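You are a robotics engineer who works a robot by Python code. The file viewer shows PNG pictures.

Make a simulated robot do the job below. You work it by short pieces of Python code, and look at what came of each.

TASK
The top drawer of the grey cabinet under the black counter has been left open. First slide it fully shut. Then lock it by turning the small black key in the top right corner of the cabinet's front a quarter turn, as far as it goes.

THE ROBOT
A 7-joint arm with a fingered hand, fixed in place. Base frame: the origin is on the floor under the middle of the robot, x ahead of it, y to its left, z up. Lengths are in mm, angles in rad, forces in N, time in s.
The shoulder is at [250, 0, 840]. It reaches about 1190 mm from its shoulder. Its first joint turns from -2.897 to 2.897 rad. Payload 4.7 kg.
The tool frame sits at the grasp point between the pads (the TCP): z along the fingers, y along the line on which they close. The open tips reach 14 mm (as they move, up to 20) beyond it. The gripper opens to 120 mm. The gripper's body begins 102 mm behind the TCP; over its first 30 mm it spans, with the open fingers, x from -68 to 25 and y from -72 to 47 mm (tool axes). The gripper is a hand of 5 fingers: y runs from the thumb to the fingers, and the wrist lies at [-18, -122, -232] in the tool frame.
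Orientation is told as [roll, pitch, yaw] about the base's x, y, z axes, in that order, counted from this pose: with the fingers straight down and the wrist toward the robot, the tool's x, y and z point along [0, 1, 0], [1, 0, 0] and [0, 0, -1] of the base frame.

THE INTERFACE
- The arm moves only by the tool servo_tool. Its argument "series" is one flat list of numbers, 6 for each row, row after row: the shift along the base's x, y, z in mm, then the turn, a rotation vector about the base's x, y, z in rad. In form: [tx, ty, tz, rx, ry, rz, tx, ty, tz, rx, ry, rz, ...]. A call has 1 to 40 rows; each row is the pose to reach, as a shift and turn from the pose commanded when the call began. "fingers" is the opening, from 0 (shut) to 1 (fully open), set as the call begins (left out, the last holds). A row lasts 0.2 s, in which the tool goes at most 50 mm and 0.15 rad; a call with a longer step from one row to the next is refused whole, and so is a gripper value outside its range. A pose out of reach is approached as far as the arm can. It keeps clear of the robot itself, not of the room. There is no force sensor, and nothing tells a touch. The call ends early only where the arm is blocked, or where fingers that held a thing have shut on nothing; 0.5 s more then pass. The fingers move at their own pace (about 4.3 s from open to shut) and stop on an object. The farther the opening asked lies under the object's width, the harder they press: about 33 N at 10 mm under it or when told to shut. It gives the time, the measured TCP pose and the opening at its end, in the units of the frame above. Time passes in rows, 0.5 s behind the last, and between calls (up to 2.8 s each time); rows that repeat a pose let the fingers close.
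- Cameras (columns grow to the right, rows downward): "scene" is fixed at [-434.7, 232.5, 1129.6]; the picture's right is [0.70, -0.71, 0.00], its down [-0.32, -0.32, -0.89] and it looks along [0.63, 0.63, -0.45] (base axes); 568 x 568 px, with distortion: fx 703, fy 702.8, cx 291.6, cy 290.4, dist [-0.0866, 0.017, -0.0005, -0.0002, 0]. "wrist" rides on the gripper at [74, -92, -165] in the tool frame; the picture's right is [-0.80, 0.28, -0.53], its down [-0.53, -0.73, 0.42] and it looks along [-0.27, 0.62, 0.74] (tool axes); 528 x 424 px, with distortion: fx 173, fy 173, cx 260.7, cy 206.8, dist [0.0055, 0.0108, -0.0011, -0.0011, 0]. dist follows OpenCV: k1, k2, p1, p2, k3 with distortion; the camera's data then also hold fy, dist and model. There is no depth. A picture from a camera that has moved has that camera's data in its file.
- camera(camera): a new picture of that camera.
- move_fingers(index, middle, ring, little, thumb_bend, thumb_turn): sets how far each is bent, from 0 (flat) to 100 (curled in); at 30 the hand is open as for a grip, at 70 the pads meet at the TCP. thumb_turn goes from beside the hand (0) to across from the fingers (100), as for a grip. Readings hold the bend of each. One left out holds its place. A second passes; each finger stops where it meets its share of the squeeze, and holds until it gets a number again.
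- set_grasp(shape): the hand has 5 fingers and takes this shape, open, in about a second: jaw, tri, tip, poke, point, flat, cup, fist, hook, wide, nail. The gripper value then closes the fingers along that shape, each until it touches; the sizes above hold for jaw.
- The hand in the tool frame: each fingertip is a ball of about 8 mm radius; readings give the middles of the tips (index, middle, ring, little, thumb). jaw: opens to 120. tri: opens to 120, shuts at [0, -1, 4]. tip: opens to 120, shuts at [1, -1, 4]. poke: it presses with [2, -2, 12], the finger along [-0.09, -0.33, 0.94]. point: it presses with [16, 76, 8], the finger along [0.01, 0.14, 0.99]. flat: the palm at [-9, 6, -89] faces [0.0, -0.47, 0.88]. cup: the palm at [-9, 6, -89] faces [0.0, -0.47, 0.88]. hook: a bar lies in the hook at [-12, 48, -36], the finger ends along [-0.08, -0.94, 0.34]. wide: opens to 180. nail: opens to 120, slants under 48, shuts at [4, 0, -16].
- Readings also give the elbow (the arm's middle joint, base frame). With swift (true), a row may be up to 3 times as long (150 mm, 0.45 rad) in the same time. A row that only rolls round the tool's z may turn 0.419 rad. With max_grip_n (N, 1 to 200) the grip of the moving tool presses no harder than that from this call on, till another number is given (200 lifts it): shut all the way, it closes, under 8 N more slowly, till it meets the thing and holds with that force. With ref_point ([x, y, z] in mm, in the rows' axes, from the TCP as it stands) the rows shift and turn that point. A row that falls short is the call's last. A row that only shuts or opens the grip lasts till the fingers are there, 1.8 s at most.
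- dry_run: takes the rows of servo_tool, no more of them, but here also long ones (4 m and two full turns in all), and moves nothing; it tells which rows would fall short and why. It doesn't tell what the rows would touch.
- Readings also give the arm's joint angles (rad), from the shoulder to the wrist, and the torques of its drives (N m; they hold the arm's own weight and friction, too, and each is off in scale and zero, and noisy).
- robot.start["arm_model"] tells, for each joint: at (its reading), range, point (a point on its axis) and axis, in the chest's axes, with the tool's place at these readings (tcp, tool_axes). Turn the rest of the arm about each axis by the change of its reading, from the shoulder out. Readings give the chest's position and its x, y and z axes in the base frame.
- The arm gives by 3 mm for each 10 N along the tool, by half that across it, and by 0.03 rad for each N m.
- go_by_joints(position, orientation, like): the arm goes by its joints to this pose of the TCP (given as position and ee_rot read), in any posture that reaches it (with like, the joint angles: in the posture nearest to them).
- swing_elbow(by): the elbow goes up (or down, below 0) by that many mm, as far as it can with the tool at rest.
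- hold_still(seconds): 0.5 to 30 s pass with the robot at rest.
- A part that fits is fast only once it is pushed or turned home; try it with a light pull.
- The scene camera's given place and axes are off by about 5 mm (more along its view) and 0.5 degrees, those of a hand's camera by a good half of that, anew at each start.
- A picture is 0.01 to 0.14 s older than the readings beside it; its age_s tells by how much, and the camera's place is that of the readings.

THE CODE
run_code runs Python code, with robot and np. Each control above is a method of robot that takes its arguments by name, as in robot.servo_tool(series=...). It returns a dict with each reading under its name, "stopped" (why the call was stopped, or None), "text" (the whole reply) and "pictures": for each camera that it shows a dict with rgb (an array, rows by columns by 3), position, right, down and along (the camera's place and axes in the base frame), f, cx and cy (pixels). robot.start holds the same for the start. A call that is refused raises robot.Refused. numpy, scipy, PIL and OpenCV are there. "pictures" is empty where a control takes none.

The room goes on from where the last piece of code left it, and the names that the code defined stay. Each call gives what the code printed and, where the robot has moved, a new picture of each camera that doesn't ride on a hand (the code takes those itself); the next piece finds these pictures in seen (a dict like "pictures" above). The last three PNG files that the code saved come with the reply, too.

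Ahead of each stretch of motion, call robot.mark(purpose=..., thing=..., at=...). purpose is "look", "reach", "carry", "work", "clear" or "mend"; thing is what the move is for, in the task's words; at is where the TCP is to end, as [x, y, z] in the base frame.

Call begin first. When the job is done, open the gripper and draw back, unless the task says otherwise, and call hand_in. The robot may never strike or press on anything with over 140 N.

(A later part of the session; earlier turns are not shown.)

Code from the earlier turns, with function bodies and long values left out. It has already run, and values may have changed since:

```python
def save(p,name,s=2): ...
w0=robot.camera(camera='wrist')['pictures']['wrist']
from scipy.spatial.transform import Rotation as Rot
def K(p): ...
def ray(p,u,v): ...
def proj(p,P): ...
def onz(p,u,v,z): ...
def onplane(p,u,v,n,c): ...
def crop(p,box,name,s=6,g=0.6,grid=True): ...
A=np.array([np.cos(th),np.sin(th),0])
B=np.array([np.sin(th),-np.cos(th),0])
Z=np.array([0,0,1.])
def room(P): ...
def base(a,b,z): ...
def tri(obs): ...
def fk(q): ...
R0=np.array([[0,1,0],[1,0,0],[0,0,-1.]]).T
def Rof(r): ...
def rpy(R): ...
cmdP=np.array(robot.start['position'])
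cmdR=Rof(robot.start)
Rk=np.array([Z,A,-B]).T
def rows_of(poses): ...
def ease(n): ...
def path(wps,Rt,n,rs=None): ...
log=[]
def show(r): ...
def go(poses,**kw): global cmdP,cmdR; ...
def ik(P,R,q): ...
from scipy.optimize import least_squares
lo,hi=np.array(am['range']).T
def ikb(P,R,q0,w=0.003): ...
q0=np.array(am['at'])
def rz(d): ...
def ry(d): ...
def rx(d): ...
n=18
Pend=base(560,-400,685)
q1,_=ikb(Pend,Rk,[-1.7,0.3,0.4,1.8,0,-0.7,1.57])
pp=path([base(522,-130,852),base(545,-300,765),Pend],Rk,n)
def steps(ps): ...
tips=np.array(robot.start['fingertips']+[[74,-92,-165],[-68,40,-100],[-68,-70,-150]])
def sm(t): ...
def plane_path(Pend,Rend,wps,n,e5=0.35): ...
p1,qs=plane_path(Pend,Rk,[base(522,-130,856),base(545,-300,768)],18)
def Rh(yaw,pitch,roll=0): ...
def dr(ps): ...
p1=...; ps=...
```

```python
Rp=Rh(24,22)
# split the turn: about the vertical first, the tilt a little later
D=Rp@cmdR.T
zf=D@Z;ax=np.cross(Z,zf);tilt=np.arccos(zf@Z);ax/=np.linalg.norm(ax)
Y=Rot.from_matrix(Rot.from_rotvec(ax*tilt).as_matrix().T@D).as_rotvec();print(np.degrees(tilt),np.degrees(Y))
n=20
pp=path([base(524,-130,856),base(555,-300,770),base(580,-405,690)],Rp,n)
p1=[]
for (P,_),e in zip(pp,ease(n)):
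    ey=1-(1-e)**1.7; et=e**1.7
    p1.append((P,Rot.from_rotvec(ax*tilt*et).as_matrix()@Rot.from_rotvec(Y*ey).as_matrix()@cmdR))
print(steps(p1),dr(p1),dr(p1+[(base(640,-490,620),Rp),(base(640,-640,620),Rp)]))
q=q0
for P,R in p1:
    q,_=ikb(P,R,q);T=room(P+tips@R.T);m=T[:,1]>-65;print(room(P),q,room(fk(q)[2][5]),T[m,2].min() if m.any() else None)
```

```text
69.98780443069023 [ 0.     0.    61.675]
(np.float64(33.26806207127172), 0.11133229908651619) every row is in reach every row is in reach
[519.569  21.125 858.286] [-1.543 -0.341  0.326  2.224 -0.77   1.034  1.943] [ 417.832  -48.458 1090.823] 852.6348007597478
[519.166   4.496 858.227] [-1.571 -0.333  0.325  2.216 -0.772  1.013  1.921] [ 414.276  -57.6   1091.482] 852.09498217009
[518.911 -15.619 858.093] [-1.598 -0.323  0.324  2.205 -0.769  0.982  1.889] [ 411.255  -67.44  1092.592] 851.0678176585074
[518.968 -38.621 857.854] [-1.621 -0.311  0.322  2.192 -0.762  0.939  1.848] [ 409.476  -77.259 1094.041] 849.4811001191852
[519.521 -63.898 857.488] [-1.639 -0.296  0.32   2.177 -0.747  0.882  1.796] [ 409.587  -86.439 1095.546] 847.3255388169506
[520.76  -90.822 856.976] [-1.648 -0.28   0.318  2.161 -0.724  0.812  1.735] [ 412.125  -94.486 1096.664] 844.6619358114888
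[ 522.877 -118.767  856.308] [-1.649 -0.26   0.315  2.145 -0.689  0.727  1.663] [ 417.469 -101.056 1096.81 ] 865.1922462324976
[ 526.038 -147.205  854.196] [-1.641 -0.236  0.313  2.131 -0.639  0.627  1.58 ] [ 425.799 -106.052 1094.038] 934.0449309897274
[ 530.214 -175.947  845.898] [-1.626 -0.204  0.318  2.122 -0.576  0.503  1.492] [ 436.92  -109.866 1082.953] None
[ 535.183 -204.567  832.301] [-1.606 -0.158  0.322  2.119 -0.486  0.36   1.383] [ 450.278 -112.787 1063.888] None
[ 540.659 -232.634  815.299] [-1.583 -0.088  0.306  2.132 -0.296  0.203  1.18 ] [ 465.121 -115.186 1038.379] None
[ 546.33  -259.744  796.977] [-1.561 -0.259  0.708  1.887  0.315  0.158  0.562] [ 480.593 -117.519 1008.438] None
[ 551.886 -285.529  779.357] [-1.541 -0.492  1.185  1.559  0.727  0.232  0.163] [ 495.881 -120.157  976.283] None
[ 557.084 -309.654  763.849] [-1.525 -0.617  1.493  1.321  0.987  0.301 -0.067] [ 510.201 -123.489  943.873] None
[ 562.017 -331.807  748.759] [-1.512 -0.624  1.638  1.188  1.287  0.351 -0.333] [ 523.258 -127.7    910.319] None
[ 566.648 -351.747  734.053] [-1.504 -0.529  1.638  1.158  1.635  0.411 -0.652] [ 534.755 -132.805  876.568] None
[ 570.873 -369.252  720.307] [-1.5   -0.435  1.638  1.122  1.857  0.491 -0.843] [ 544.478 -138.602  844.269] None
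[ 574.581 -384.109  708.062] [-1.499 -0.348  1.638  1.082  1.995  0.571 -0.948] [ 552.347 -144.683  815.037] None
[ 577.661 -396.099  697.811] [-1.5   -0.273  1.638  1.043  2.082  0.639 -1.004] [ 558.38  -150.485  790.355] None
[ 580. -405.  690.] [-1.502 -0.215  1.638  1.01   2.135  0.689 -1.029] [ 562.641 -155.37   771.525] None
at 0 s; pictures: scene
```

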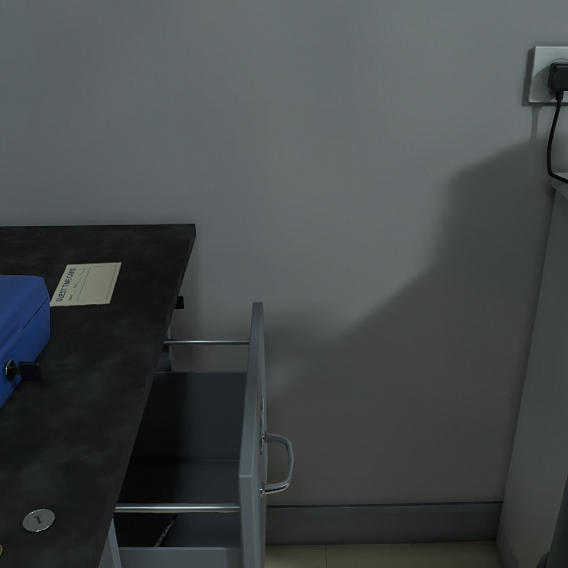

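```python
Pend=base(545,-425,700)
q1,e_=ikb(Pend,Rp,[-1.6,0.35,0.6,1.75,2.4,0.85,-1.35]);print(q1,e_)
def bend(q): return np.array([q[5]*np.sin(q[4]),q[5]*np.cos(q[4])])
def clear_table(q):
    pts=room(fk(q)[2]);best=1e9
    for i in (3,4,5):
        for t in np.linspace(0,1,30):
            x=pts[i]*(1-t)+pts[i+1]*t
            best=min(best,np.linalg.norm([max(0,508-x[0]),max(0,-50-x[1]),max(0,x[2]-800)]))
    return round(best)
n=21
pp=path([base(522,-130,856),base(535,-305,775),Pend],Rp,n)
p1=[]
for (P,_),e in zip(pp,ease(n)):
    qr=q0+(q1-q0)*e
    bb=(1-e)**2*bend(q0)+2*e*(1-e)*np.array([0.55,0.6])+e*e*bend(q1)
    s=qr[4]+qr[6];qr[4]=np.arctan2(*bb);qr[5]=np.linalg.norm(bb);qr[6]=s-qr[4]
    def f(x):
        q=qr.copy();q[:4]=x;return np.r_[(P-fk(q)[0])/300,0.01*(x-qr[:4])]
    q=qr.copy();q[:4]=least_squares(f,qr[:4]).x
    R=Rot.from_matrix(fk(q)[1]).as_matrix();p1.append((P,R))
    T=room(P+tips@R.T);m=T[:,1]>-65;print(room(P),q,room(R[:,2]),clear_table(q),T[m,2].min().round() if m.any() else None)
p1[-1]=(Pend,Rp)
print(steps(p1),dr(p1),dr(p1+[(base(640,-490,620),Rp),(base(640,-640,620),Rp)]))
```

```text
[-1.579  0.328  0.654  1.8    2.484  0.898 -1.428] 3.0144108199798116e-06
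[519.848  21.757 858.288] [-1.512 -0.351  0.322  2.226 -0.73   1.002  1.914] [-0.016 -0.047 -0.999] 244 849.0
[519.73    6.081 858.233] [-1.501 -0.356  0.319  2.221 -0.68   0.945  1.86 ] [-0.035 -0.108 -0.994] 246 845.0
[519.673 -12.851 858.111] [-1.489 -0.357  0.317  2.213 -0.615  0.878  1.79 ] [-0.061 -0.175 -0.983] 248 841.0
[519.735 -34.547 857.896] [-1.476 -0.355  0.319  2.204 -0.534  0.805  1.703] [-0.093 -0.246 -0.965] 248 836.0
[519.977 -58.508 857.564] [-1.462 -0.348  0.323  2.192 -0.434  0.728  1.598] [-0.129 -0.316 -0.94 ] 246 831.0
[520.463 -84.235 857.1  ] [-1.449 -0.335  0.33   2.178 -0.313  0.651  1.47 ] [-0.168 -0.383 -0.908] 242 826.0
[ 521.257 -111.232  856.494] [-1.439 -0.317  0.341  2.163 -0.167  0.577  1.316] [-0.208 -0.445 -0.871] 236 820.0
[ 522.421 -139.016  855.412] [-1.431 -0.294  0.355  2.146  0.011  0.508  1.13 ] [-0.249 -0.502 -0.828] 229 896.0
[ 524.016 -167.199  849.562] [-1.427 -0.259  0.375  2.126  0.229  0.448  0.905] [-0.292 -0.55  -0.783] 216 880.0
[ 525.974 -195.443  838.556] [-1.426 -0.214  0.401  2.103  0.491  0.403  0.635] [-0.335 -0.589 -0.736] 199 948.0
[ 528.172 -223.432  823.929] [-1.43  -0.161  0.43   2.078  0.793  0.377  0.324] [-0.374 -0.622 -0.688] 181 None
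[ 530.474 -250.876  807.457] [-1.438 -0.104  0.461  2.051  1.114  0.376 -0.005] [-0.406 -0.652 -0.641] 162 None
[ 532.74  -277.498  790.951] [-1.449 -0.047  0.492  2.022  1.42   0.4   -0.318] [-0.428 -0.68  -0.596] 147 None
[ 534.844 -303.033  776.067] [-1.464  0.008  0.52   1.993  1.683  0.446 -0.589] [-0.442 -0.707 -0.552] 139 None
[ 536.77  -327.141  762.689] [-1.481  0.062  0.547  1.964  1.897  0.506 -0.81 ] [-0.447 -0.733 -0.512] 131 None
[ 538.588 -349.456  749.53 ] [-1.499  0.114  0.572  1.934  2.066  0.576 -0.986] [-0.447 -0.758 -0.475] 119 None
[ 540.268 -369.715  736.967] [-1.518  0.166  0.595  1.904  2.199  0.65  -1.125] [-0.442 -0.781 -0.441] 109 None
[ 541.78  -387.657  725.38 ] [-1.536  0.214  0.615  1.874  2.302  0.723 -1.234] [-0.434 -0.802 -0.41 ] 107 None
[ 543.093 -403.026  715.132] [-1.553  0.259  0.632  1.846  2.382  0.792 -1.319] [-0.424 -0.82  -0.383] 110 None
[ 544.177 -415.562  706.565] [-1.567  0.297  0.644  1.82   2.442  0.851 -1.382] [-0.415 -0.836 -0.36 ] 113 None
[ 545. -425.  700.] [-1.579  0.328  0.654  1.8    2.484  0.898 -1.428] [-0.407 -0.847 -0.342] 116 None
(np.float64(32.09013809234719), 0.1056757309705194) every row is in reach every row is in reach
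at 0 s; pictures: scene
```

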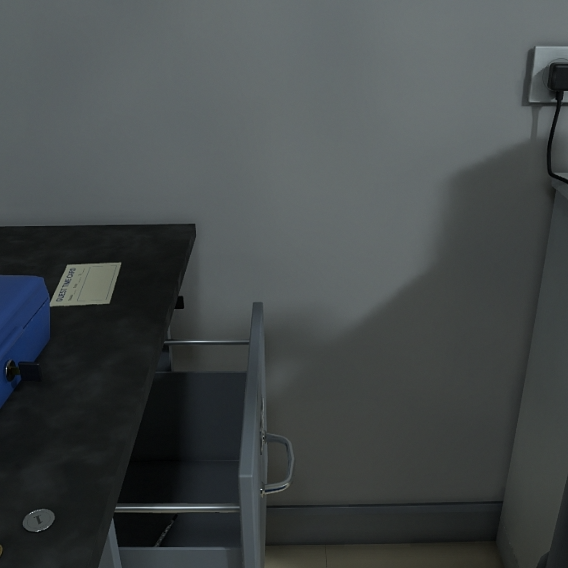

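```python
robot.mark(purpose='reach',thing='top drawer',at=[float(x) for x in Pend])
r=go(p1,fingers=0.0)
print(clear_table(r['joint angles']))
w1=robot.camera(camera='wrist')['pictures']['wrist'];s1=robot.camera(camera='scene')['pictures']['scene']
crop(w1,(0,0,528,424),'w1.png',2,0.8);crop(s1,(100,200,568,568),'s1.png',2,0.7)
```

```text
stopped None t 4.9 room [ 543.736 -425.1    700.7  ] cmd [ 545. -425.  700.] rot err(room) [-0.    -0.003 -0.002] w 0.0
bend [70.0, 71.0, 71.0, 44.0, 72.0, 100.0]
fingertips [[6.4, 4.8, 5.9], [-13.1, 2.7, 2.9], [-32.2, 6.4, -0.2], [-51.1, 49.9, -15.5], [-0.1, -5.0, 1.8]]
joint angles [-1.58, -0.182, 1.491, 1.185, 2.288, 0.686, -1.15]
joint torques [-0.93, -22.99, -32.09, -15.34, 0.64, 1.64, -0.05]
elbow [ 322.061   32.87  1100.6  ]
104
at 5 s; pictures: scene, w1.png, s1.png
```

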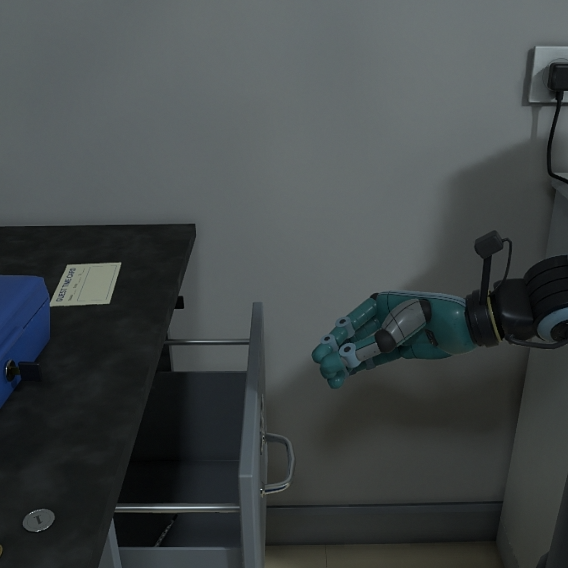

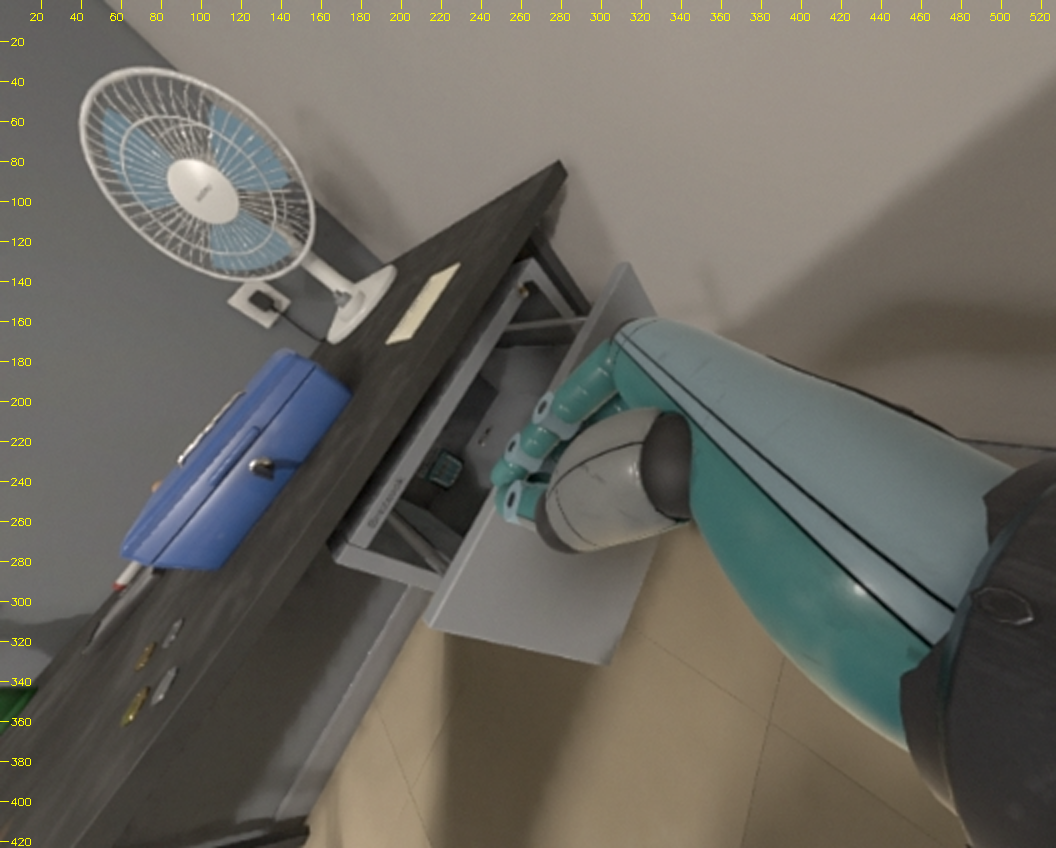

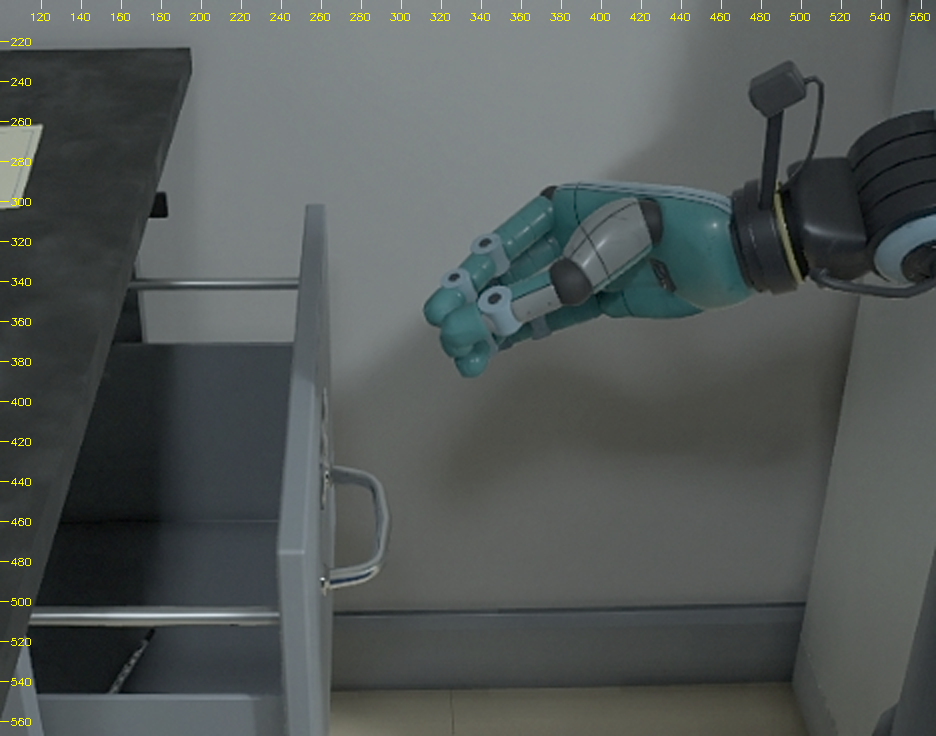

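```python
crop(w1,(180,65,340,200),'c1.png',7,0.7)
crop(w1,(150,190,340,345),'c2.png',6,0.7)
crop(w1,(240,120,290,170),'c3.png',18,0.7)
```

```text
at 5 s; pictures: c1.png, c2.png, c3.png
```

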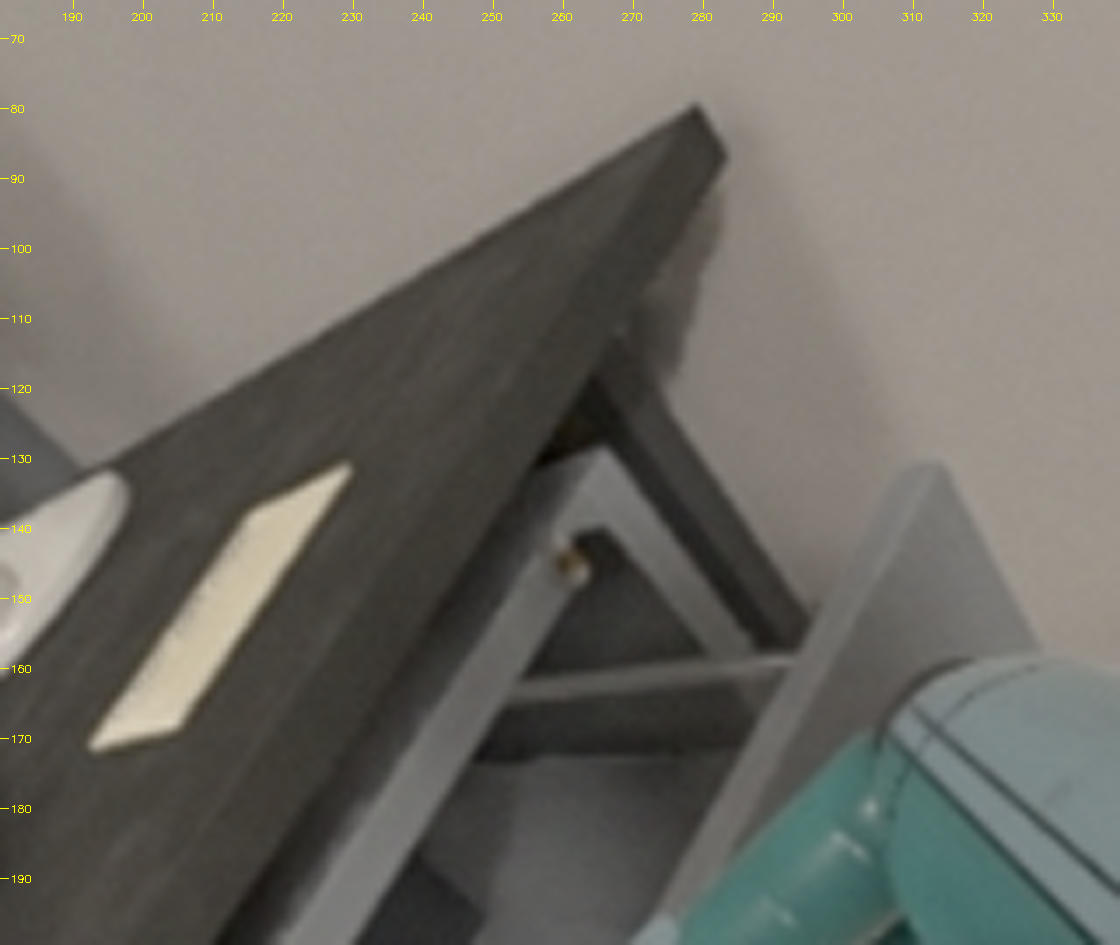

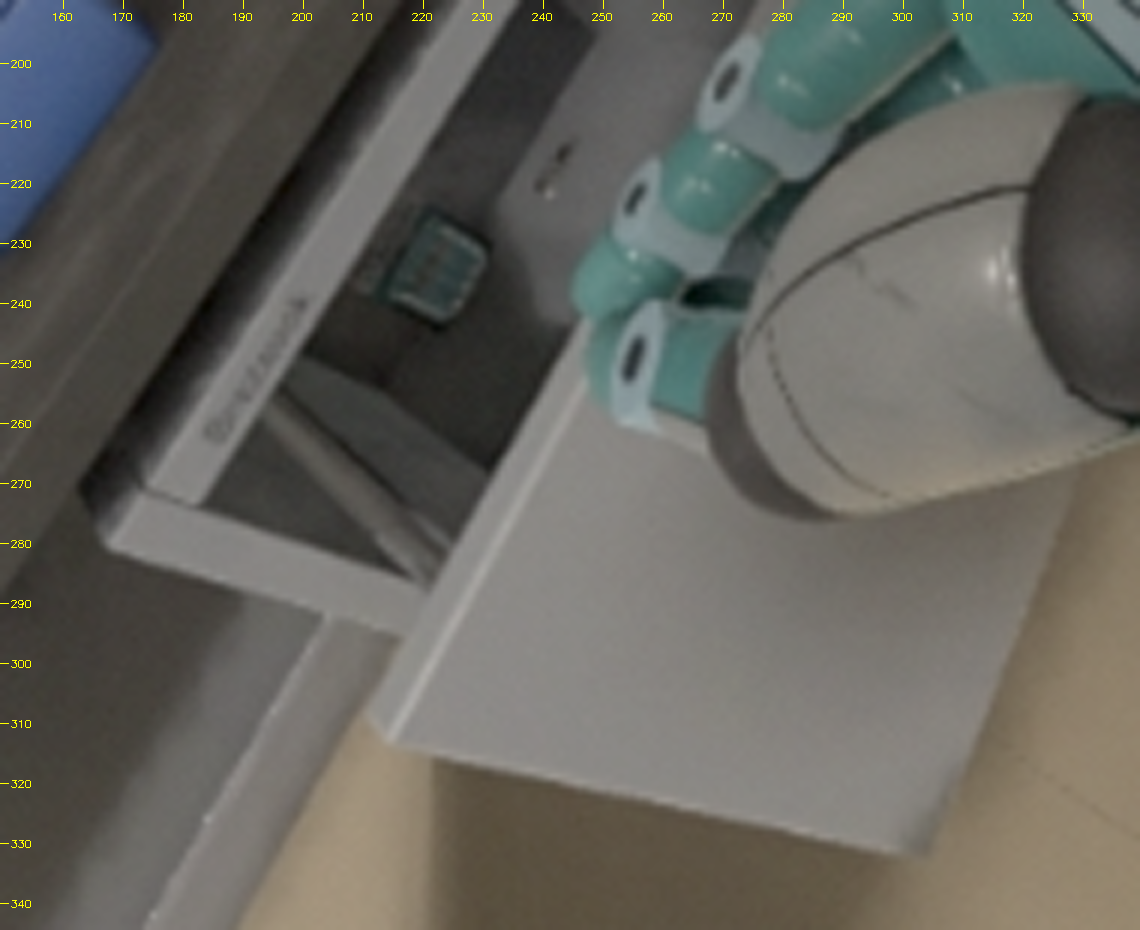

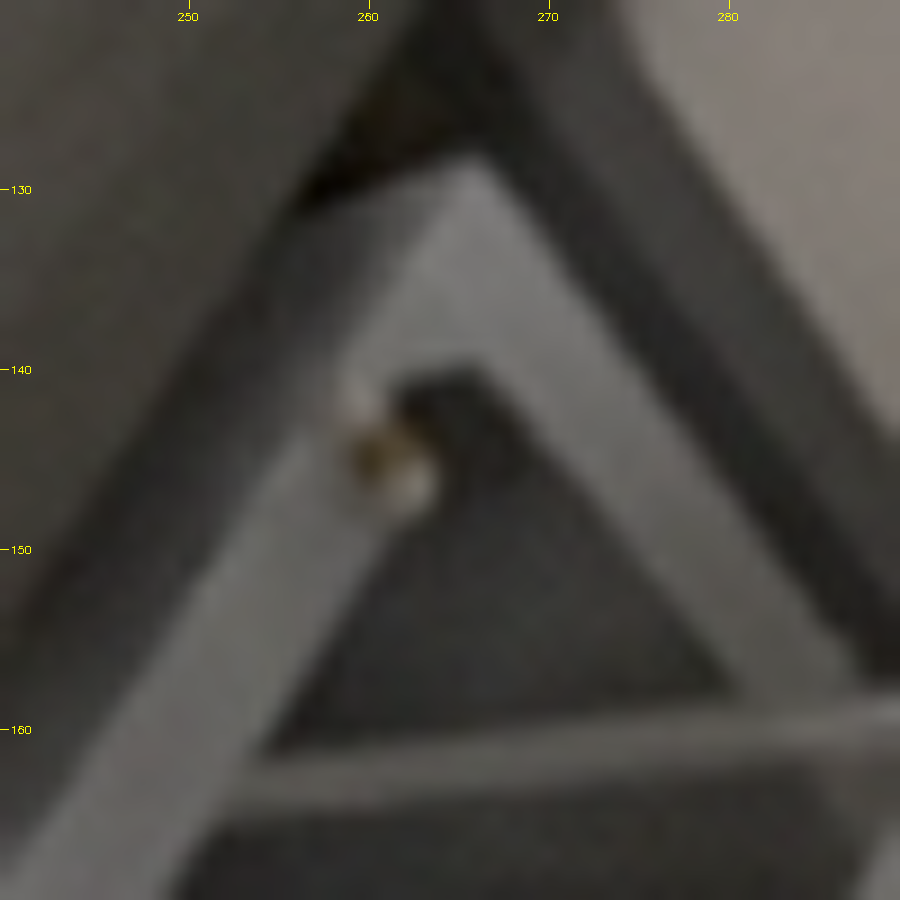

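```python
M={'counter top':((194.5,223.2),(279.2,79.2)),'counter bot':((195.7,236),(283.5,87)),
'dr far out':((262.3,301.6),(314,130.3)),'dr far in':((252.6,301.6),(308.5,131.8)),
'dr near out':((252,475.6),(214.5,313.2)),'dr near in':((238.7,475.6),(210.5,308.8)),
'card1':((121.2,262),(230.2,130.3)),'card2':((109.5,303.5),(205.3,168.5)),'card3':((67.3,264),(215,137.5))}
for k,(a,b) in M.items():
    X,e=tri([(s1,*a),(w1,*b)]);print(k,room(X),np.ravel(e))
print('cam',room(w1['position']))
for b in (-630,-640,-650,-660):
    print(b,'TL',room(onplane(w1,167,280.5,B,b)),'TR',room(onplane(w1,266,128,B,b)),'inTL',room(onplane(w1,183,273.5,B,b)),'lock',room(onplane(w1,260.5,145,B,b)))
    print('   scene near side in',room(onplane(s1,117,543,B,b)),'out',room(onplane(s1,110,543,B,b)),'far out',room(onplane(s1,172.5,360,B,b)))
for uv in [(263,437),(261,490),(261,454),(263,398)]:print(room(onplane(s1,*uv,B,-507)), [room(onplane(s1,*uv,A,a)) for a in (540,640)])
print(proj(s1,np.array(r['position'])+np.array(r['fingertips'])@Rof(r).T))
```

```text
counter top [ 932.635 -619.181  715.88 ] [ 0.22  -2.472  0.405  1.928]
counter bot [ 931.276 -618.41   694.867] [ 0.166 -2.992  0.493  2.212]
dr far out [ 817.055 -508.296  630.96 ] [-0.528 -2.21   0.604  1.544]
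dr far in [ 818.029 -523.172  630.283] [-0.481 -2.067  0.553  1.398]
dr near out [ 422.3   -510.306  633.059] [-2.44  -2.586  1.135  2.194]
dr near in [ 421.72  -523.848  633.498] [-2.219 -2.481  1.025  1.95 ]
card1 [ 782.377 -708.567  716.417] [-0.11  -3.475  0.839  1.898]
card2 [ 652.25  -697.151  716.446] [-0.465 -3.216  0.9    1.556]
card3 [ 772.329 -784.097  718.792] [-0.127 -3.785  0.885  1.812]
cam [ 525.932 -279.456  840.2  ]
-630 TL [ 411.862 -630.     677.641] TR [ 819.63  -630.     674.186] inTL [ 432.34  -630.     656.778] lock [ 773.753 -630.     662.129]
   scene near side in [ 329.125 -630.     630.129] out [ 310.304 -630.     650.08 ] far out [ 689.711 -630.     602.633]
-640 TL [ 408.608 -640.     673.004] TR [ 828.008 -640.     669.45 ] inTL [ 429.67  -640.     651.546] lock [ 780.822 -640.     657.049]
   scene near side in [ 358.947 -640.     598.412] out [ 338.931 -640.     619.63 ] far out [ 742.431 -640.     569.169]
-650 TL [ 405.354 -650.     668.366] TR [ 836.387 -650.     664.714] inTL [ 427.    -650.     646.313] lock [ 787.892 -650.     651.969]
   scene near side in [ 388.769 -650.     566.695] out [ 367.558 -650.     589.179] far out [ 795.151 -650.     535.706]
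-660 TL [ 402.1   -660.     663.729] TR [ 844.765 -660.     659.978] inTL [ 424.33  -660.     641.081] lock [ 794.961 -660.     646.89 ]
   scene near side in [ 418.592 -660.     534.978] out [ 396.185 -660.     558.729] far out [ 847.871 -660.     502.243]
[ 705.433 -507.     454.307] [array([ 540.   , -500.258,  586.368]), array([ 640.   , -504.333,  506.541])]
[ 593.255 -507.     451.654] [array([ 540.   , -504.498,  500.858]), array([ 640.   , -509.196,  408.465])]
[ 623.109 -507.     490.276] [array([ 540.   , -503.248,  559.858]), array([ 640.   , -507.763,  476.134])]
[ 741.158 -507.     500.845] [array([ 540.   , -499.134,  644.3  ]), array([ 640.   , -503.044,  572.986])]
[[318.685 352.016]
 [327.653 364.631]
 [334.236 374.835]
 [334.449 367.096]
 [327.334 357.675]]
at 5 s; pictures: none, as the robot has not moved
```

```python
qc=np.array(r['joint angles'])
def ikq3(P,R,q,q3):
    def f(x):
        p,rr,_=fk(x);return np.r_[(P-p)/300,Rot.from_matrix(R@rr.T).as_rotvec(),0.003*(x[2]-q3)]
    s=least_squares(f,np.clip(q,lo+.03,hi-.03),bounds=(lo+.02,hi-.02));return s.x,np.linalg.norm(s.fun[:6])
for a in (560,600):
  for yp in ((24,22),(20,12),(24,8)):
    for b in (-490,-650):
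        q,e=ikb(base(a,b,600),Rh(*yp),qc);print(a,yp,b,q,round(e,3),clear_table(q))
Kp=base(795,-628,647)
for yp in ((5,15),(10,10),(10,20),(15,10),(15,20),(15,30)):
    out=[]
    for sg in (-1,1):
        q,e=ikb(Kp,Rh(*yp),qc);qq=q
        for d in (0,30,60,90,105):
            q,e=ikb(Kp,Rh(*yp,sg*d),q);qq,e2=ikq3(Kp,Rh(*yp,sg*d),qq,0.3);out.append((sg*d,clear_table(q),clear_table(qq),round(float(e),2),round(float(e2),2)))
    print(yp,out)
```

```text
560 (24, 22) -490 [-1.642  0.171  1.478  0.909  2.426  0.707 -1.263] 0.0 123
560 (24, 22) -650 [-1.797  0.535  1.191  0.67   2.51   0.52  -1.216] 0.0 212
560 (20, 12) -490 [-1.657  0.219  1.541  0.861  2.631  0.9   -1.382] 0.0 116
560 (20, 12) -650 [-1.813  0.579  1.234  0.644  2.77   0.714 -1.396] 0.0 201
560 (24, 8) -490 [-1.627  0.293  1.514  0.826  2.535  0.999 -1.318] 0.0 105
560 (24, 8) -650 [-1.787  0.64   1.205  0.619  2.66   0.809 -1.305] 0.0 187
600 (24, 22) -490 [-1.59   0.253  1.408  0.873  2.338  0.708 -1.204] 0.0 118
600 (24, 22) -650 [-1.749  0.608  1.111  0.653  2.405  0.522 -1.135] 0.0 199
600 (20, 12) -490 [-1.603  0.294  1.479  0.818  2.553  0.89  -1.332] 0.0 103
600 (20, 12) -650 [-1.764  0.643  1.174  0.609  2.683  0.699 -1.332] 0.0 185
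600 (24, 8) -490 [-1.576  0.369  1.446  0.786  2.464  0.989 -1.271] 0.0 95
600 (24, 8) -650 [-1.739  0.707  1.137  0.589  2.582  0.797 -1.246] 0.0 171
(5, 15) [(0, 155, 188, 0.0, 0.0), (-30, 94, 94, 0.04, 0.04), (-60, 85, 85, 0.02, 0.02), (-90, 76, 113, 0.0, 0.0), (-105, 73, 99, 0.0, 0.0), (0, 155, 188, 0.0, 0.0), (30, 207, 221, 0.0, 0.0), (60, 205, 199, 0.0, 0.0), (90, 157, 141, 0.0, 0.0), (105, 123, 99, 0.0, 0.0)]
(10, 10) [(0, 138, 197, 0.0, 0.0), (-30, 106, 176, 0.0, 0.0), (-60, 77, 143, 0.0, 0.0), (-90, 67, 109, 0.0, 0.0), (-105, 65, 95, 0.0, 0.0), (0, 138, 197, 0.0, 0.0), (30, 179, 204, 0.0, 0.0), (60, 189, 192, 0.0, 0.0), (90, 163, 155, 0.0, 0.0), (105, 142, 130, 0.0, 0.0)]
(10, 20) [(0, 161, 218, 0.0, 0.0), (-30, 114, 114, 0.0, 0.0), (-60, 89, 89, 0.01, 0.01), (-90, 80, 134, 0.0, 0.0), (-105, 75, 86, 0.0, 0.0), (0, 161, 218, 0.0, 0.0), (30, 200, 210, 0.0, 0.0), (60, 177, 170, 0.0, 0.0), (90, 120, 100, 0.0, 0.0), (105, 89, 69, 0.0, 0.0)]
(15, 10) [(0, 132, 187, 0.0, 0.0), (-30, 102, 173, 0.0, 0.0), (-60, 74, 149, 0.0, 0.0), (-90, 63, 120, 0.0, 0.0), (-105, 61, 107, 0.0, 0.0), (0, 132, 187, 0.0, 0.0), (30, 163, 189, 0.0, 0.0), (60, 168, 175, 0.0, 0.0), (90, 148, 144, 0.0, 0.0), (105, 133, 125, 0.0, 0.0)]
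(15, 20) [(0, 161, 209, 0.0, 0.0), (-30, 126, 203, 0.0, 0.0), (-60, 97, 182, 0.0, 0.0), (-90, 78, 147, 0.0, 0.0), (-105, 73, 85, 0.0, 0.0), (0, 161, 209, 0.0, 0.0), (30, 182, 194, 0.0, 0.0), (60, 155, 151, 0.0, 0.0), (90, 107, 90, 0.0, 0.0), (105, 85, 69, 0.0, 0.0)]
(15, 30) [(0, 197, 227, 0.0, 0.0), (-30, 157, 157, 0.0, 0.0), (-60, 101, 101, 0.08, 0.08), (-90, 90, 90, 0.05, 0.05), (-105, 81, 81, 0.1, 0.1), (0, 197, 227, 0.0, 0.0), (30, 190, 189, 0.0, 0.0), (60, 127, 106, 0.0, 0.0), (90, 74, 74, 0.03, 0.03), (105, 70, 70, 0.07, 0.07)]
at 5 s; pictures: none, as the robot has not moved
```

```python
Rq=Rh(22,14)
ra=[(550,-428,689),(559,-434,666),(569,-444,638),(577,-459,615),(580,-476,605),(580,-489,603)]
rv=Rot.from_matrix(Rq@cmdR.T).as_rotvec()
p2=[(base(*x),Rot.from_rotvec(rv*e).as_matrix()@cmdR) for x,e in zip(ra,ease(6))]
p2+=[(base(580,b,603),Rq) for b in (-499,-511,-525,-540,-555,-570,-584,-596,-606,-614,-620,-624)]
print(steps(p2),dr(p2))
robot.mark(purpose='work',thing='top drawer',at=[float(x) for x in p2[-1][0]])
r=go(p2)
print(clear_table(r['joint angles']))
w2=robot.camera(camera='wrist')['pictures']['wrist'];s2=robot.camera(camera='scene')['pictures']['scene']
crop(w2,(0,0,528,424),'w1.png',2,0.8);crop(s2,(80,280,320,568),'s1.png',4,0.6)
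```

```text
(np.float64(31.3687742827163), 0.030382405470785055) every row is in reach
stopped None t 9.2 room [ 579.772 -622.692  603.2  ] cmd [ 580. -624.  603.] rot err(room) [ 0.    -0.003  0.004] w 0.0
bend [70.0, 71.0, 71.0, 44.0, 72.0, 100.0]
fingertips [[6.4, 4.8, 5.9], [-13.1, 3.4, 3.8], [-32.2, 6.4, -0.2], [-51.1, 49.9, -15.5], [-0.9, -8.3, 3.2]]
joint angles [-1.754, 0.522, 1.295, 0.614, 2.602, 0.686, -1.281]
joint torques [-1.15, -36.13, -31.55, -16.81, 0.51, 1.68, -0.07]
elbow [ 371.941 -107.656  948.7  ]
181
at 10 s; pictures: scene, w1.png, s1.png
```

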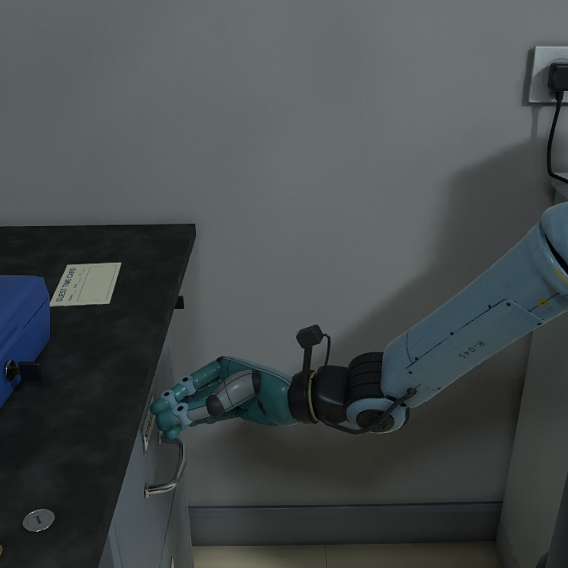

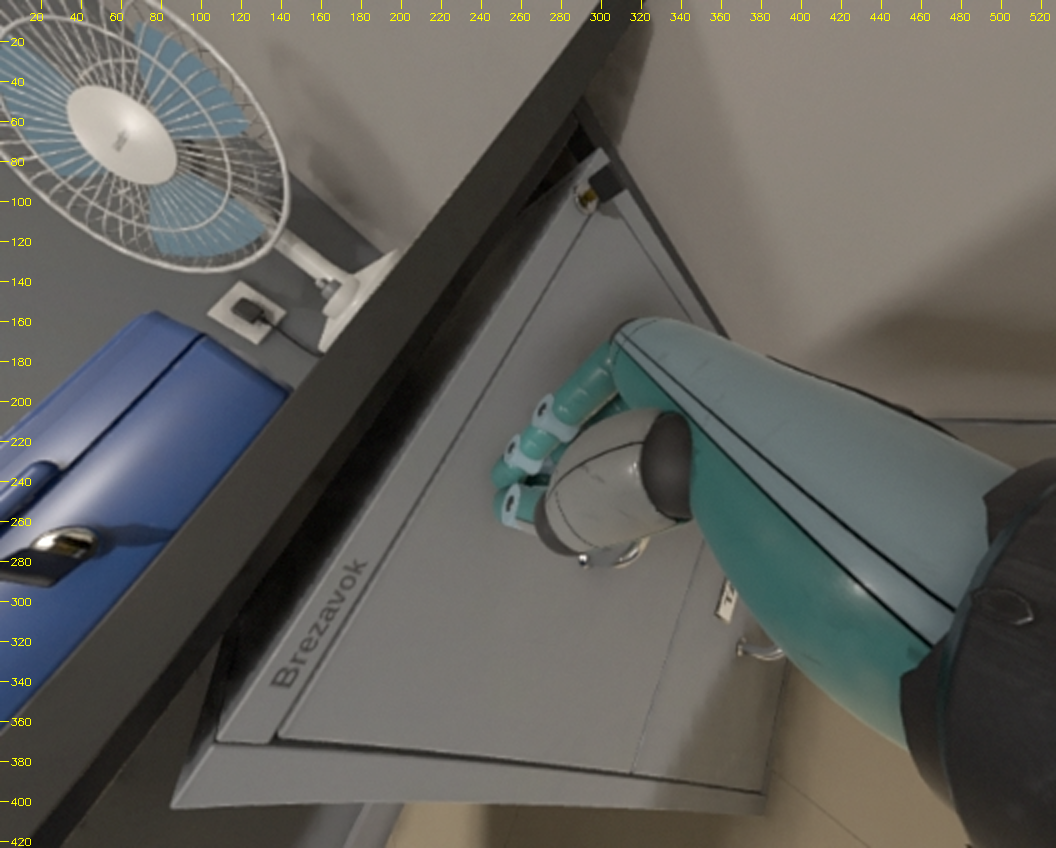

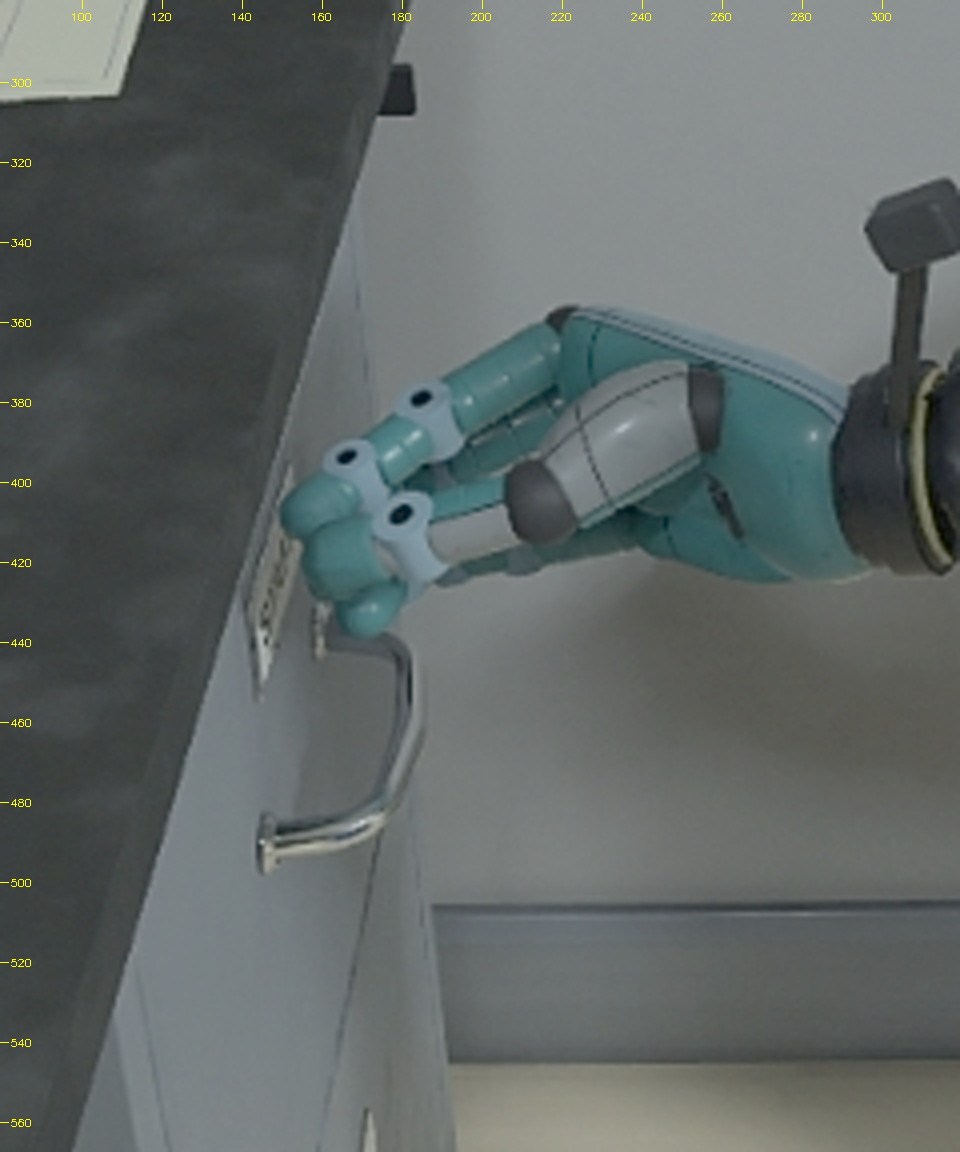

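```python
print(room(onplane(s2,145,490,A,560)),room(onplane(s1,261,490,A,560)))
def avg(cam,n=6):
    ps=[robot.camera(camera=cam)['pictures'][cam] for _ in range(n)]
    p=dict(ps[-1]);p['rgb']=np.mean([x['rgb'].astype(float) for x in ps],0);return p
w2=avg('wrist',3)
crop(w2,(275,65,325,115),'c1.png',20,0.7)
crop(w2,(75,320,175,415),'c2.png',10,0.8)
crop(w2,(280,320,400,420),'c3.png',8,0.8)
```

```text
[ 560.    -658.184  482.614] [ 560.    -505.437  482.38 ]
at 10 s; pictures: c1.png, c2.png, c3.png
```

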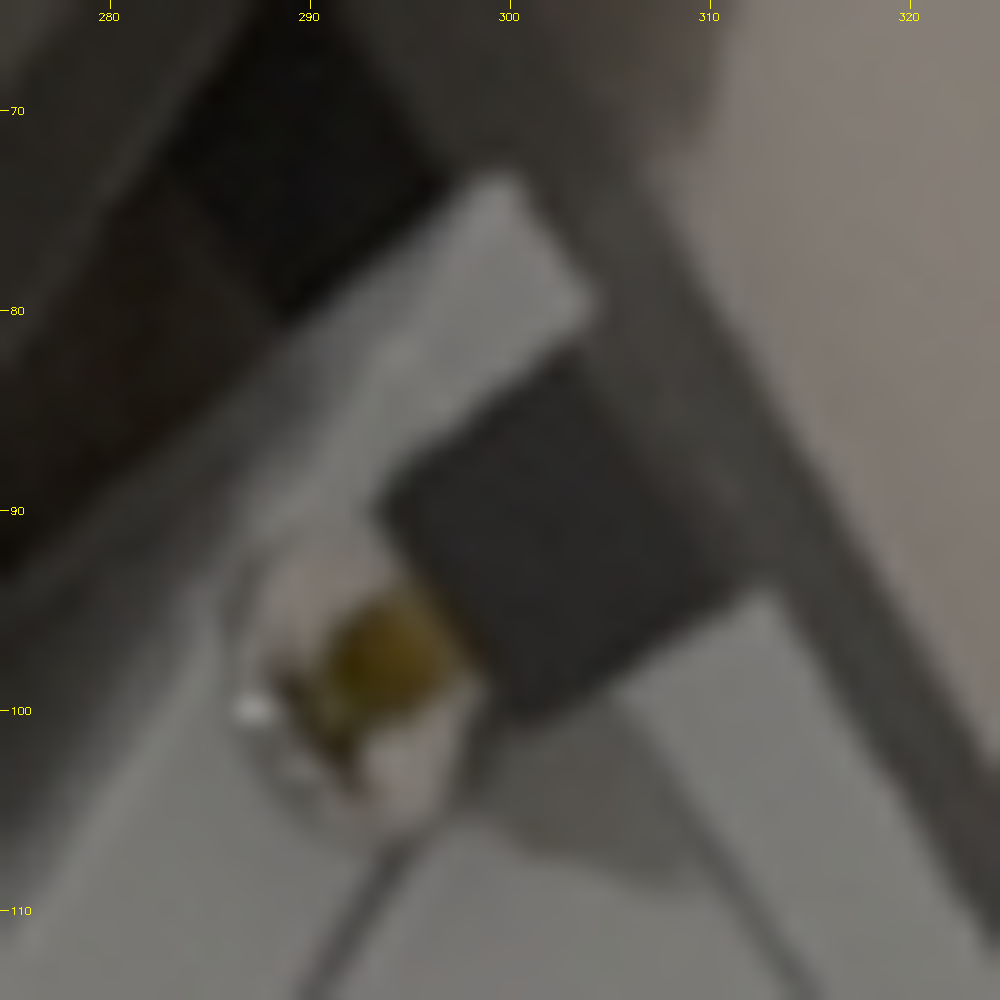

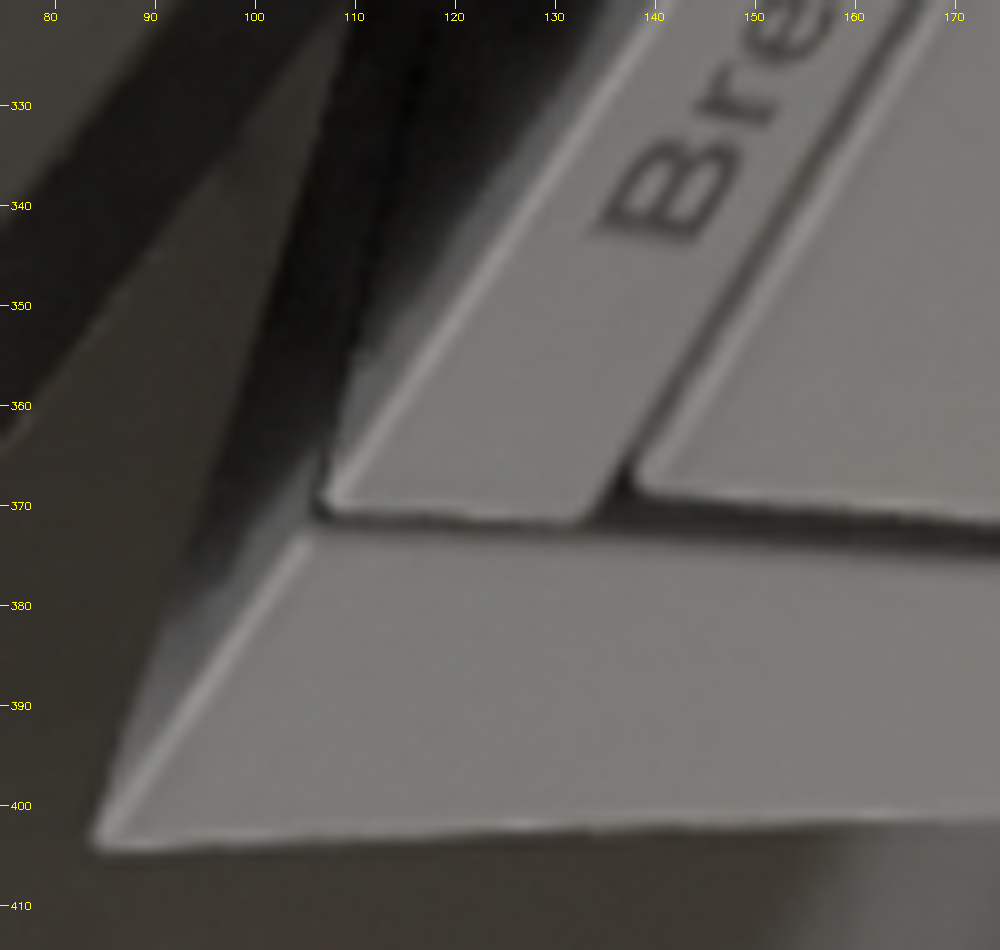

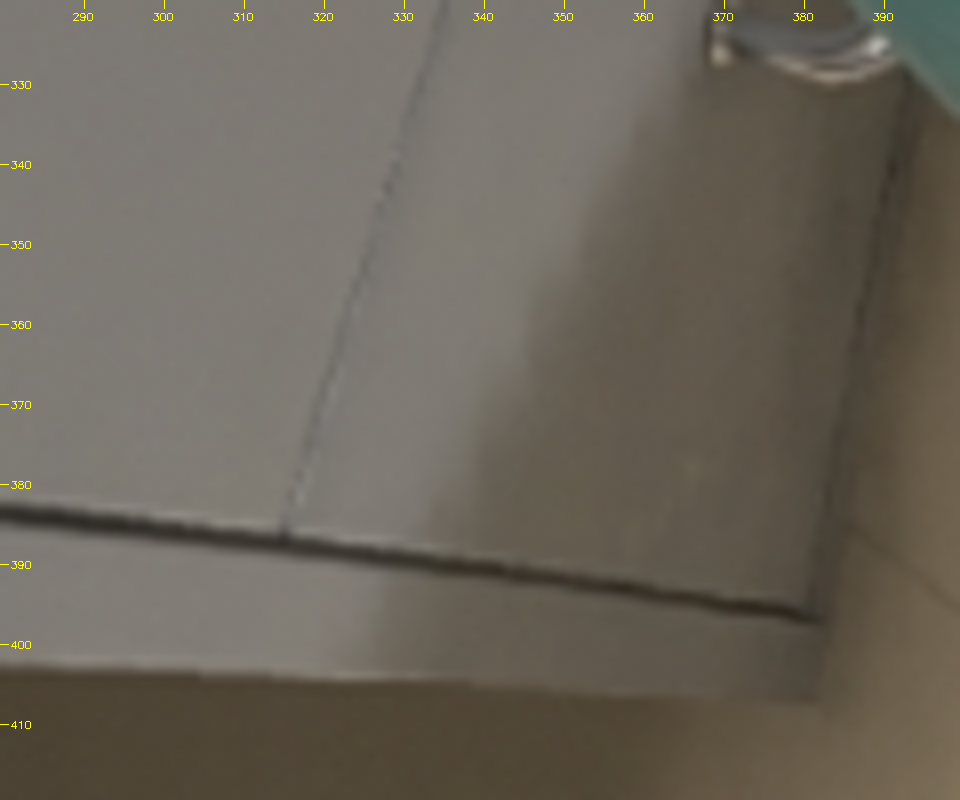

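```python
r1,r2=log[0],log[1]
V={'s':(s1,None),'w0':(w0,robot.start),'w1':(w1,r1),'w2':(w2,r2)}
O={k:[('s',*a),('w1',*b)] for k,(a,b) in M.items()}
O['tablefar']=[('s',552,173),('w0',108.5,27.5)]
O['TL']=[('w1',167,280.7),('w2',84,404.3)]
O['TR']=[('w1',265.8,127.8),('w2',299.8,72.5)]
O['inTL']=[('w1',183,273.7),('w2',133,372.3)]
O['lock']=[('w1',260.2,145.6),('w2',290.6,100.7)]
O['keytop']=[('s',182.6,295.6),('w2',303.7,81)]
O['keybot']=[('s',183.6,308.3),('w2',311.2,94.8)]
O['handle']=[('s',146,490),('w2',291.3,280)]
def adj(name,x):
    p,rr=V[name];p=dict(p)
    if rr is None: dR=Rot.from_rotvec(x[3:6]).as_matrix();dt=x[:3]
    else: Rt=Rof(rr);dR=Rot.from_rotvec(Rt@x[9:12]).as_matrix();dt=Rt@x[6:9]
    p['position']=p['position']+dt
    for k in('right','down','along'):p[k]=dR@p[k]
    return p
def tipw(rr,i): return np.array(rr['position'])+Rof(rr)@np.array(rr['fingertips'][i])
print(proj(w2,[tipw(r2,i) for i in range(5)]),proj(s2,[tipw(r2,i) for i in range(5)]))
KN=[('s',tipw(r1,0),318.5,354.8),('s',tipw(r2,0),156.7,407),('w2',tipw(r2,0),251,237)]
def ba():
    ks=list(O);X0=np.concatenate([tri([(V[n][0],u,v) for n,u,v in O[k]])[0] for k in ks])
    def f(x):
        C={n:adj(n,x) for n in V};res=[x[:3]/5,x[3:6]/0.007,x[6:9]/2.5,x[9:12]/0.004]
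        for i,k in enumerate(ks):
            for n,u,v in O[k]:res.append((proj(C[n],x[12+3*i:15+3*i])[0]-[u,v])/0.6)
        for n,X,u,v in KN:res.append((proj(C[n],X)[0]-[u,v])/1.5)
        return np.concatenate(res)
    s=least_squares(f,np.r_[np.zeros(12),X0],x_scale='jac');print('cost',s.cost,s.x[:12])
    out={k:s.x[12+3*i:15+3*i] for i,k in enumerate(ks)}
    for k in ks:print(k,room(out[k]))
    return s.x,out
xb,PT=ba()
c=adj('w2',xb)
for uv in [(293,89.5),(300.5,102),(303,82),(311,95)]:print(room(onplane(c,*uv,A,room(PT['keybot'])[0])))
crop(w2,(235,200,295,275),'c1.png',12,0.8)
```

```text
[[253.871 237.343]
 [267.654 245.697]
 [282.504 250.075]
 [306.894 225.057]
 [256.802 249.495]] [[159.23  402.644]
 [166.039 414.685]
 [173.217 423.941]
 [180.711 414.23 ]
 [165.419 411.352]]
cost 7.55352361597556 [ 1.625  5.514  0.45   0.003  0.001 -0.008 -1.888  0.736  0.223  0.001
 -0.007  0.003]
counter top [ 929.603 -614.198  716.773]
counter bot [ 928.461 -613.4    695.611]
dr far out [ 814.112 -504.028  633.191]
dr far in [ 815.204 -518.806  632.547]
dr near out [ 425.047 -507.661  633.573]
dr near in [ 424.469 -521.22   634.078]
card1 [ 781.79  -703.787  716.519]
card2 [ 653.157 -693.121  716.643]
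card3 [ 772.049 -778.86   718.726]
tablefar [931.58  -39.867 797.615]
TL [ 400.752 -658.277  656.986]
TR [ 840.905 -653.049  656.941]
inTL [ 424.35  -654.806  636.915]
lock [ 787.305 -650.983  646.066]
keytop [ 792.508 -621.256  655.842]
keybot [ 790.052 -620.856  636.021]
handle [ 561.611 -654.254  488.78 ]
[ 790.052 -639.481  656.068]
[ 790.052 -640.682  635.746]
[ 790.052 -621.101  656.038]
[ 790.052 -621.19   636.104]
at 10 s; pictures: c1.png
```

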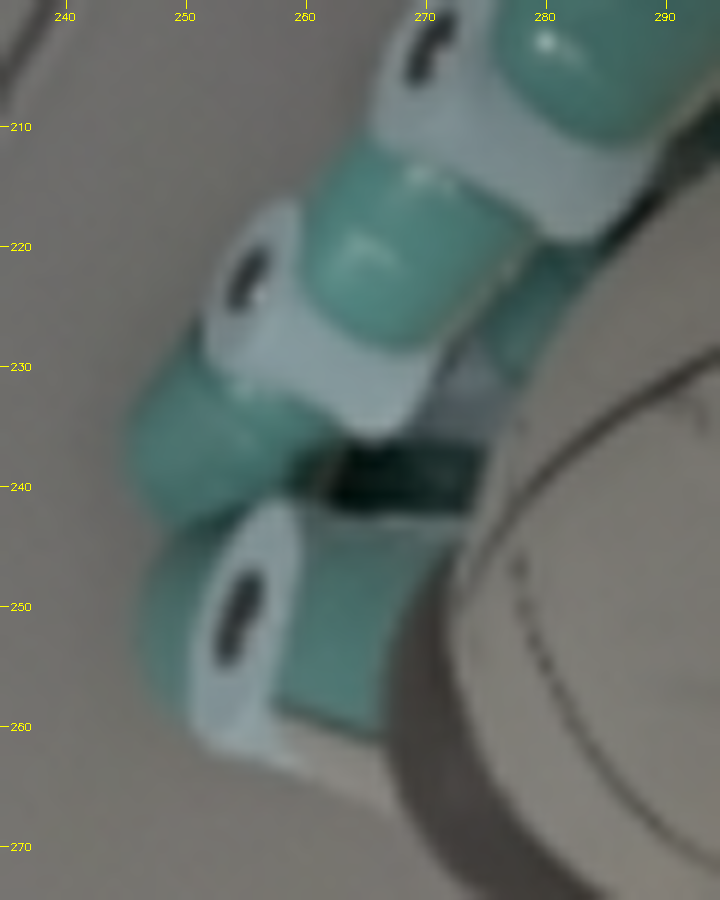

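```python
cs=adj('s',xb)
for nm,a_,b_ in (('thumbIP',(180,408),(254.5,250.5)),('idxDIP',(166,393.5),(255,223)),('idxPIP',(185,379),(270.5,203.5))):
    X,e=tri([(cs,*a_),(c,*b_)]);print(nm,Rof(r2).T@(X-np.array(r2['position'])),np.ravel(e))
th2=np.radians(44.8);A2=np.array([np.cos(th2),np.sin(th2),0]);B2=np.array([np.sin(th2),-np.cos(th2),0])
Rk=np.array([Z,A2,-B2]).T
Kp=base(791,-627,646);qc=np.array(r2['joint angles'])
for yp in ((0,10),(0,20),(5,5),(5,15),(8,0),(8,10),(10,0),(10,10),(12,10),(12,15),(15,10)):
    for sg in (1,-1):
        Rg=Rh(*yp)
        pq=[(base(640,-570,620),Rh(18,12)),(Kp+B*60,Rg),(Kp,Rg)]+[(Kp,Rh(*yp,sg*d)) for d in range(10,121,10)]
        print(yp,sg,dr(pq))
```

```text
thumbIP [  7.489 -20.925 -18.065] [-0.045 -0.038 -0.017 -0.02 ]
idxDIP [ 14.405  12.32  -10.357] [ 0.034  0.159 -0.142 -0.224]
idxPIP [ 16.831  22.728 -39.809] [-0.04  -0.017 -0.027 -0.047]
(0, 10) 1 would fall short: row 3 (row 3: joint 4, 5 at its end (1 is at the shoulder); short by 31.0 mm and 0.035 rad; another posture of the arm reaches the l
(0, 10) -1 would fall short: row 3, 4, 5, 6, 7, 8, 9 (row 3: joint 4, 5 at its end (1 is at the shoulder); short by 31.0 mm and 0.035 rad; another posture of the
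(0, 20) 1 would fall short: row 15 (row 15: the arm is stretched; short by 2.0 mm and 0.122 rad; no clear posture reaches the last pose from here; it does with 
(0, 20) -1 would fall short: row 4, 5, 6, 7, 8, 9, 10, 11 (row 4: joint 4, 5 at its end (1 is at the shoulder); short by 2.0 mm and 0.192 rad; another posture of
(5, 5) 1 every row is in reach
(5, 5) -1 every row is in reach
(5, 15) 1 every row is in reach
(5, 15) -1 would fall short: row 6, 7, 8 (row 6: joint 4, 5 at its end (1 is at the shoulder); short by 2.0 mm and 0.14 rad; another posture of the arm reaches t
(8, 0) 1 every row is in reach
(8, 0) -1 every row is in reach
(8, 10) 1 every row is in reach
(8, 10) -1 every row is in reach
(10, 0) 1 every row is in reach
(10, 0) -1 every row is in reach
(10, 10) 1 every row is in reach
(10, 10) -1 every row is in reach
(12, 10) 1 every row is in reach
(12, 10) -1 every row is in reach
(12, 15) 1 every row is in reach
(12, 15) -1 every row is in reach
(15, 10) 1 every row is in reach
(15, 10) -1 every row is in reach
at 10 s; pictures: scene
```

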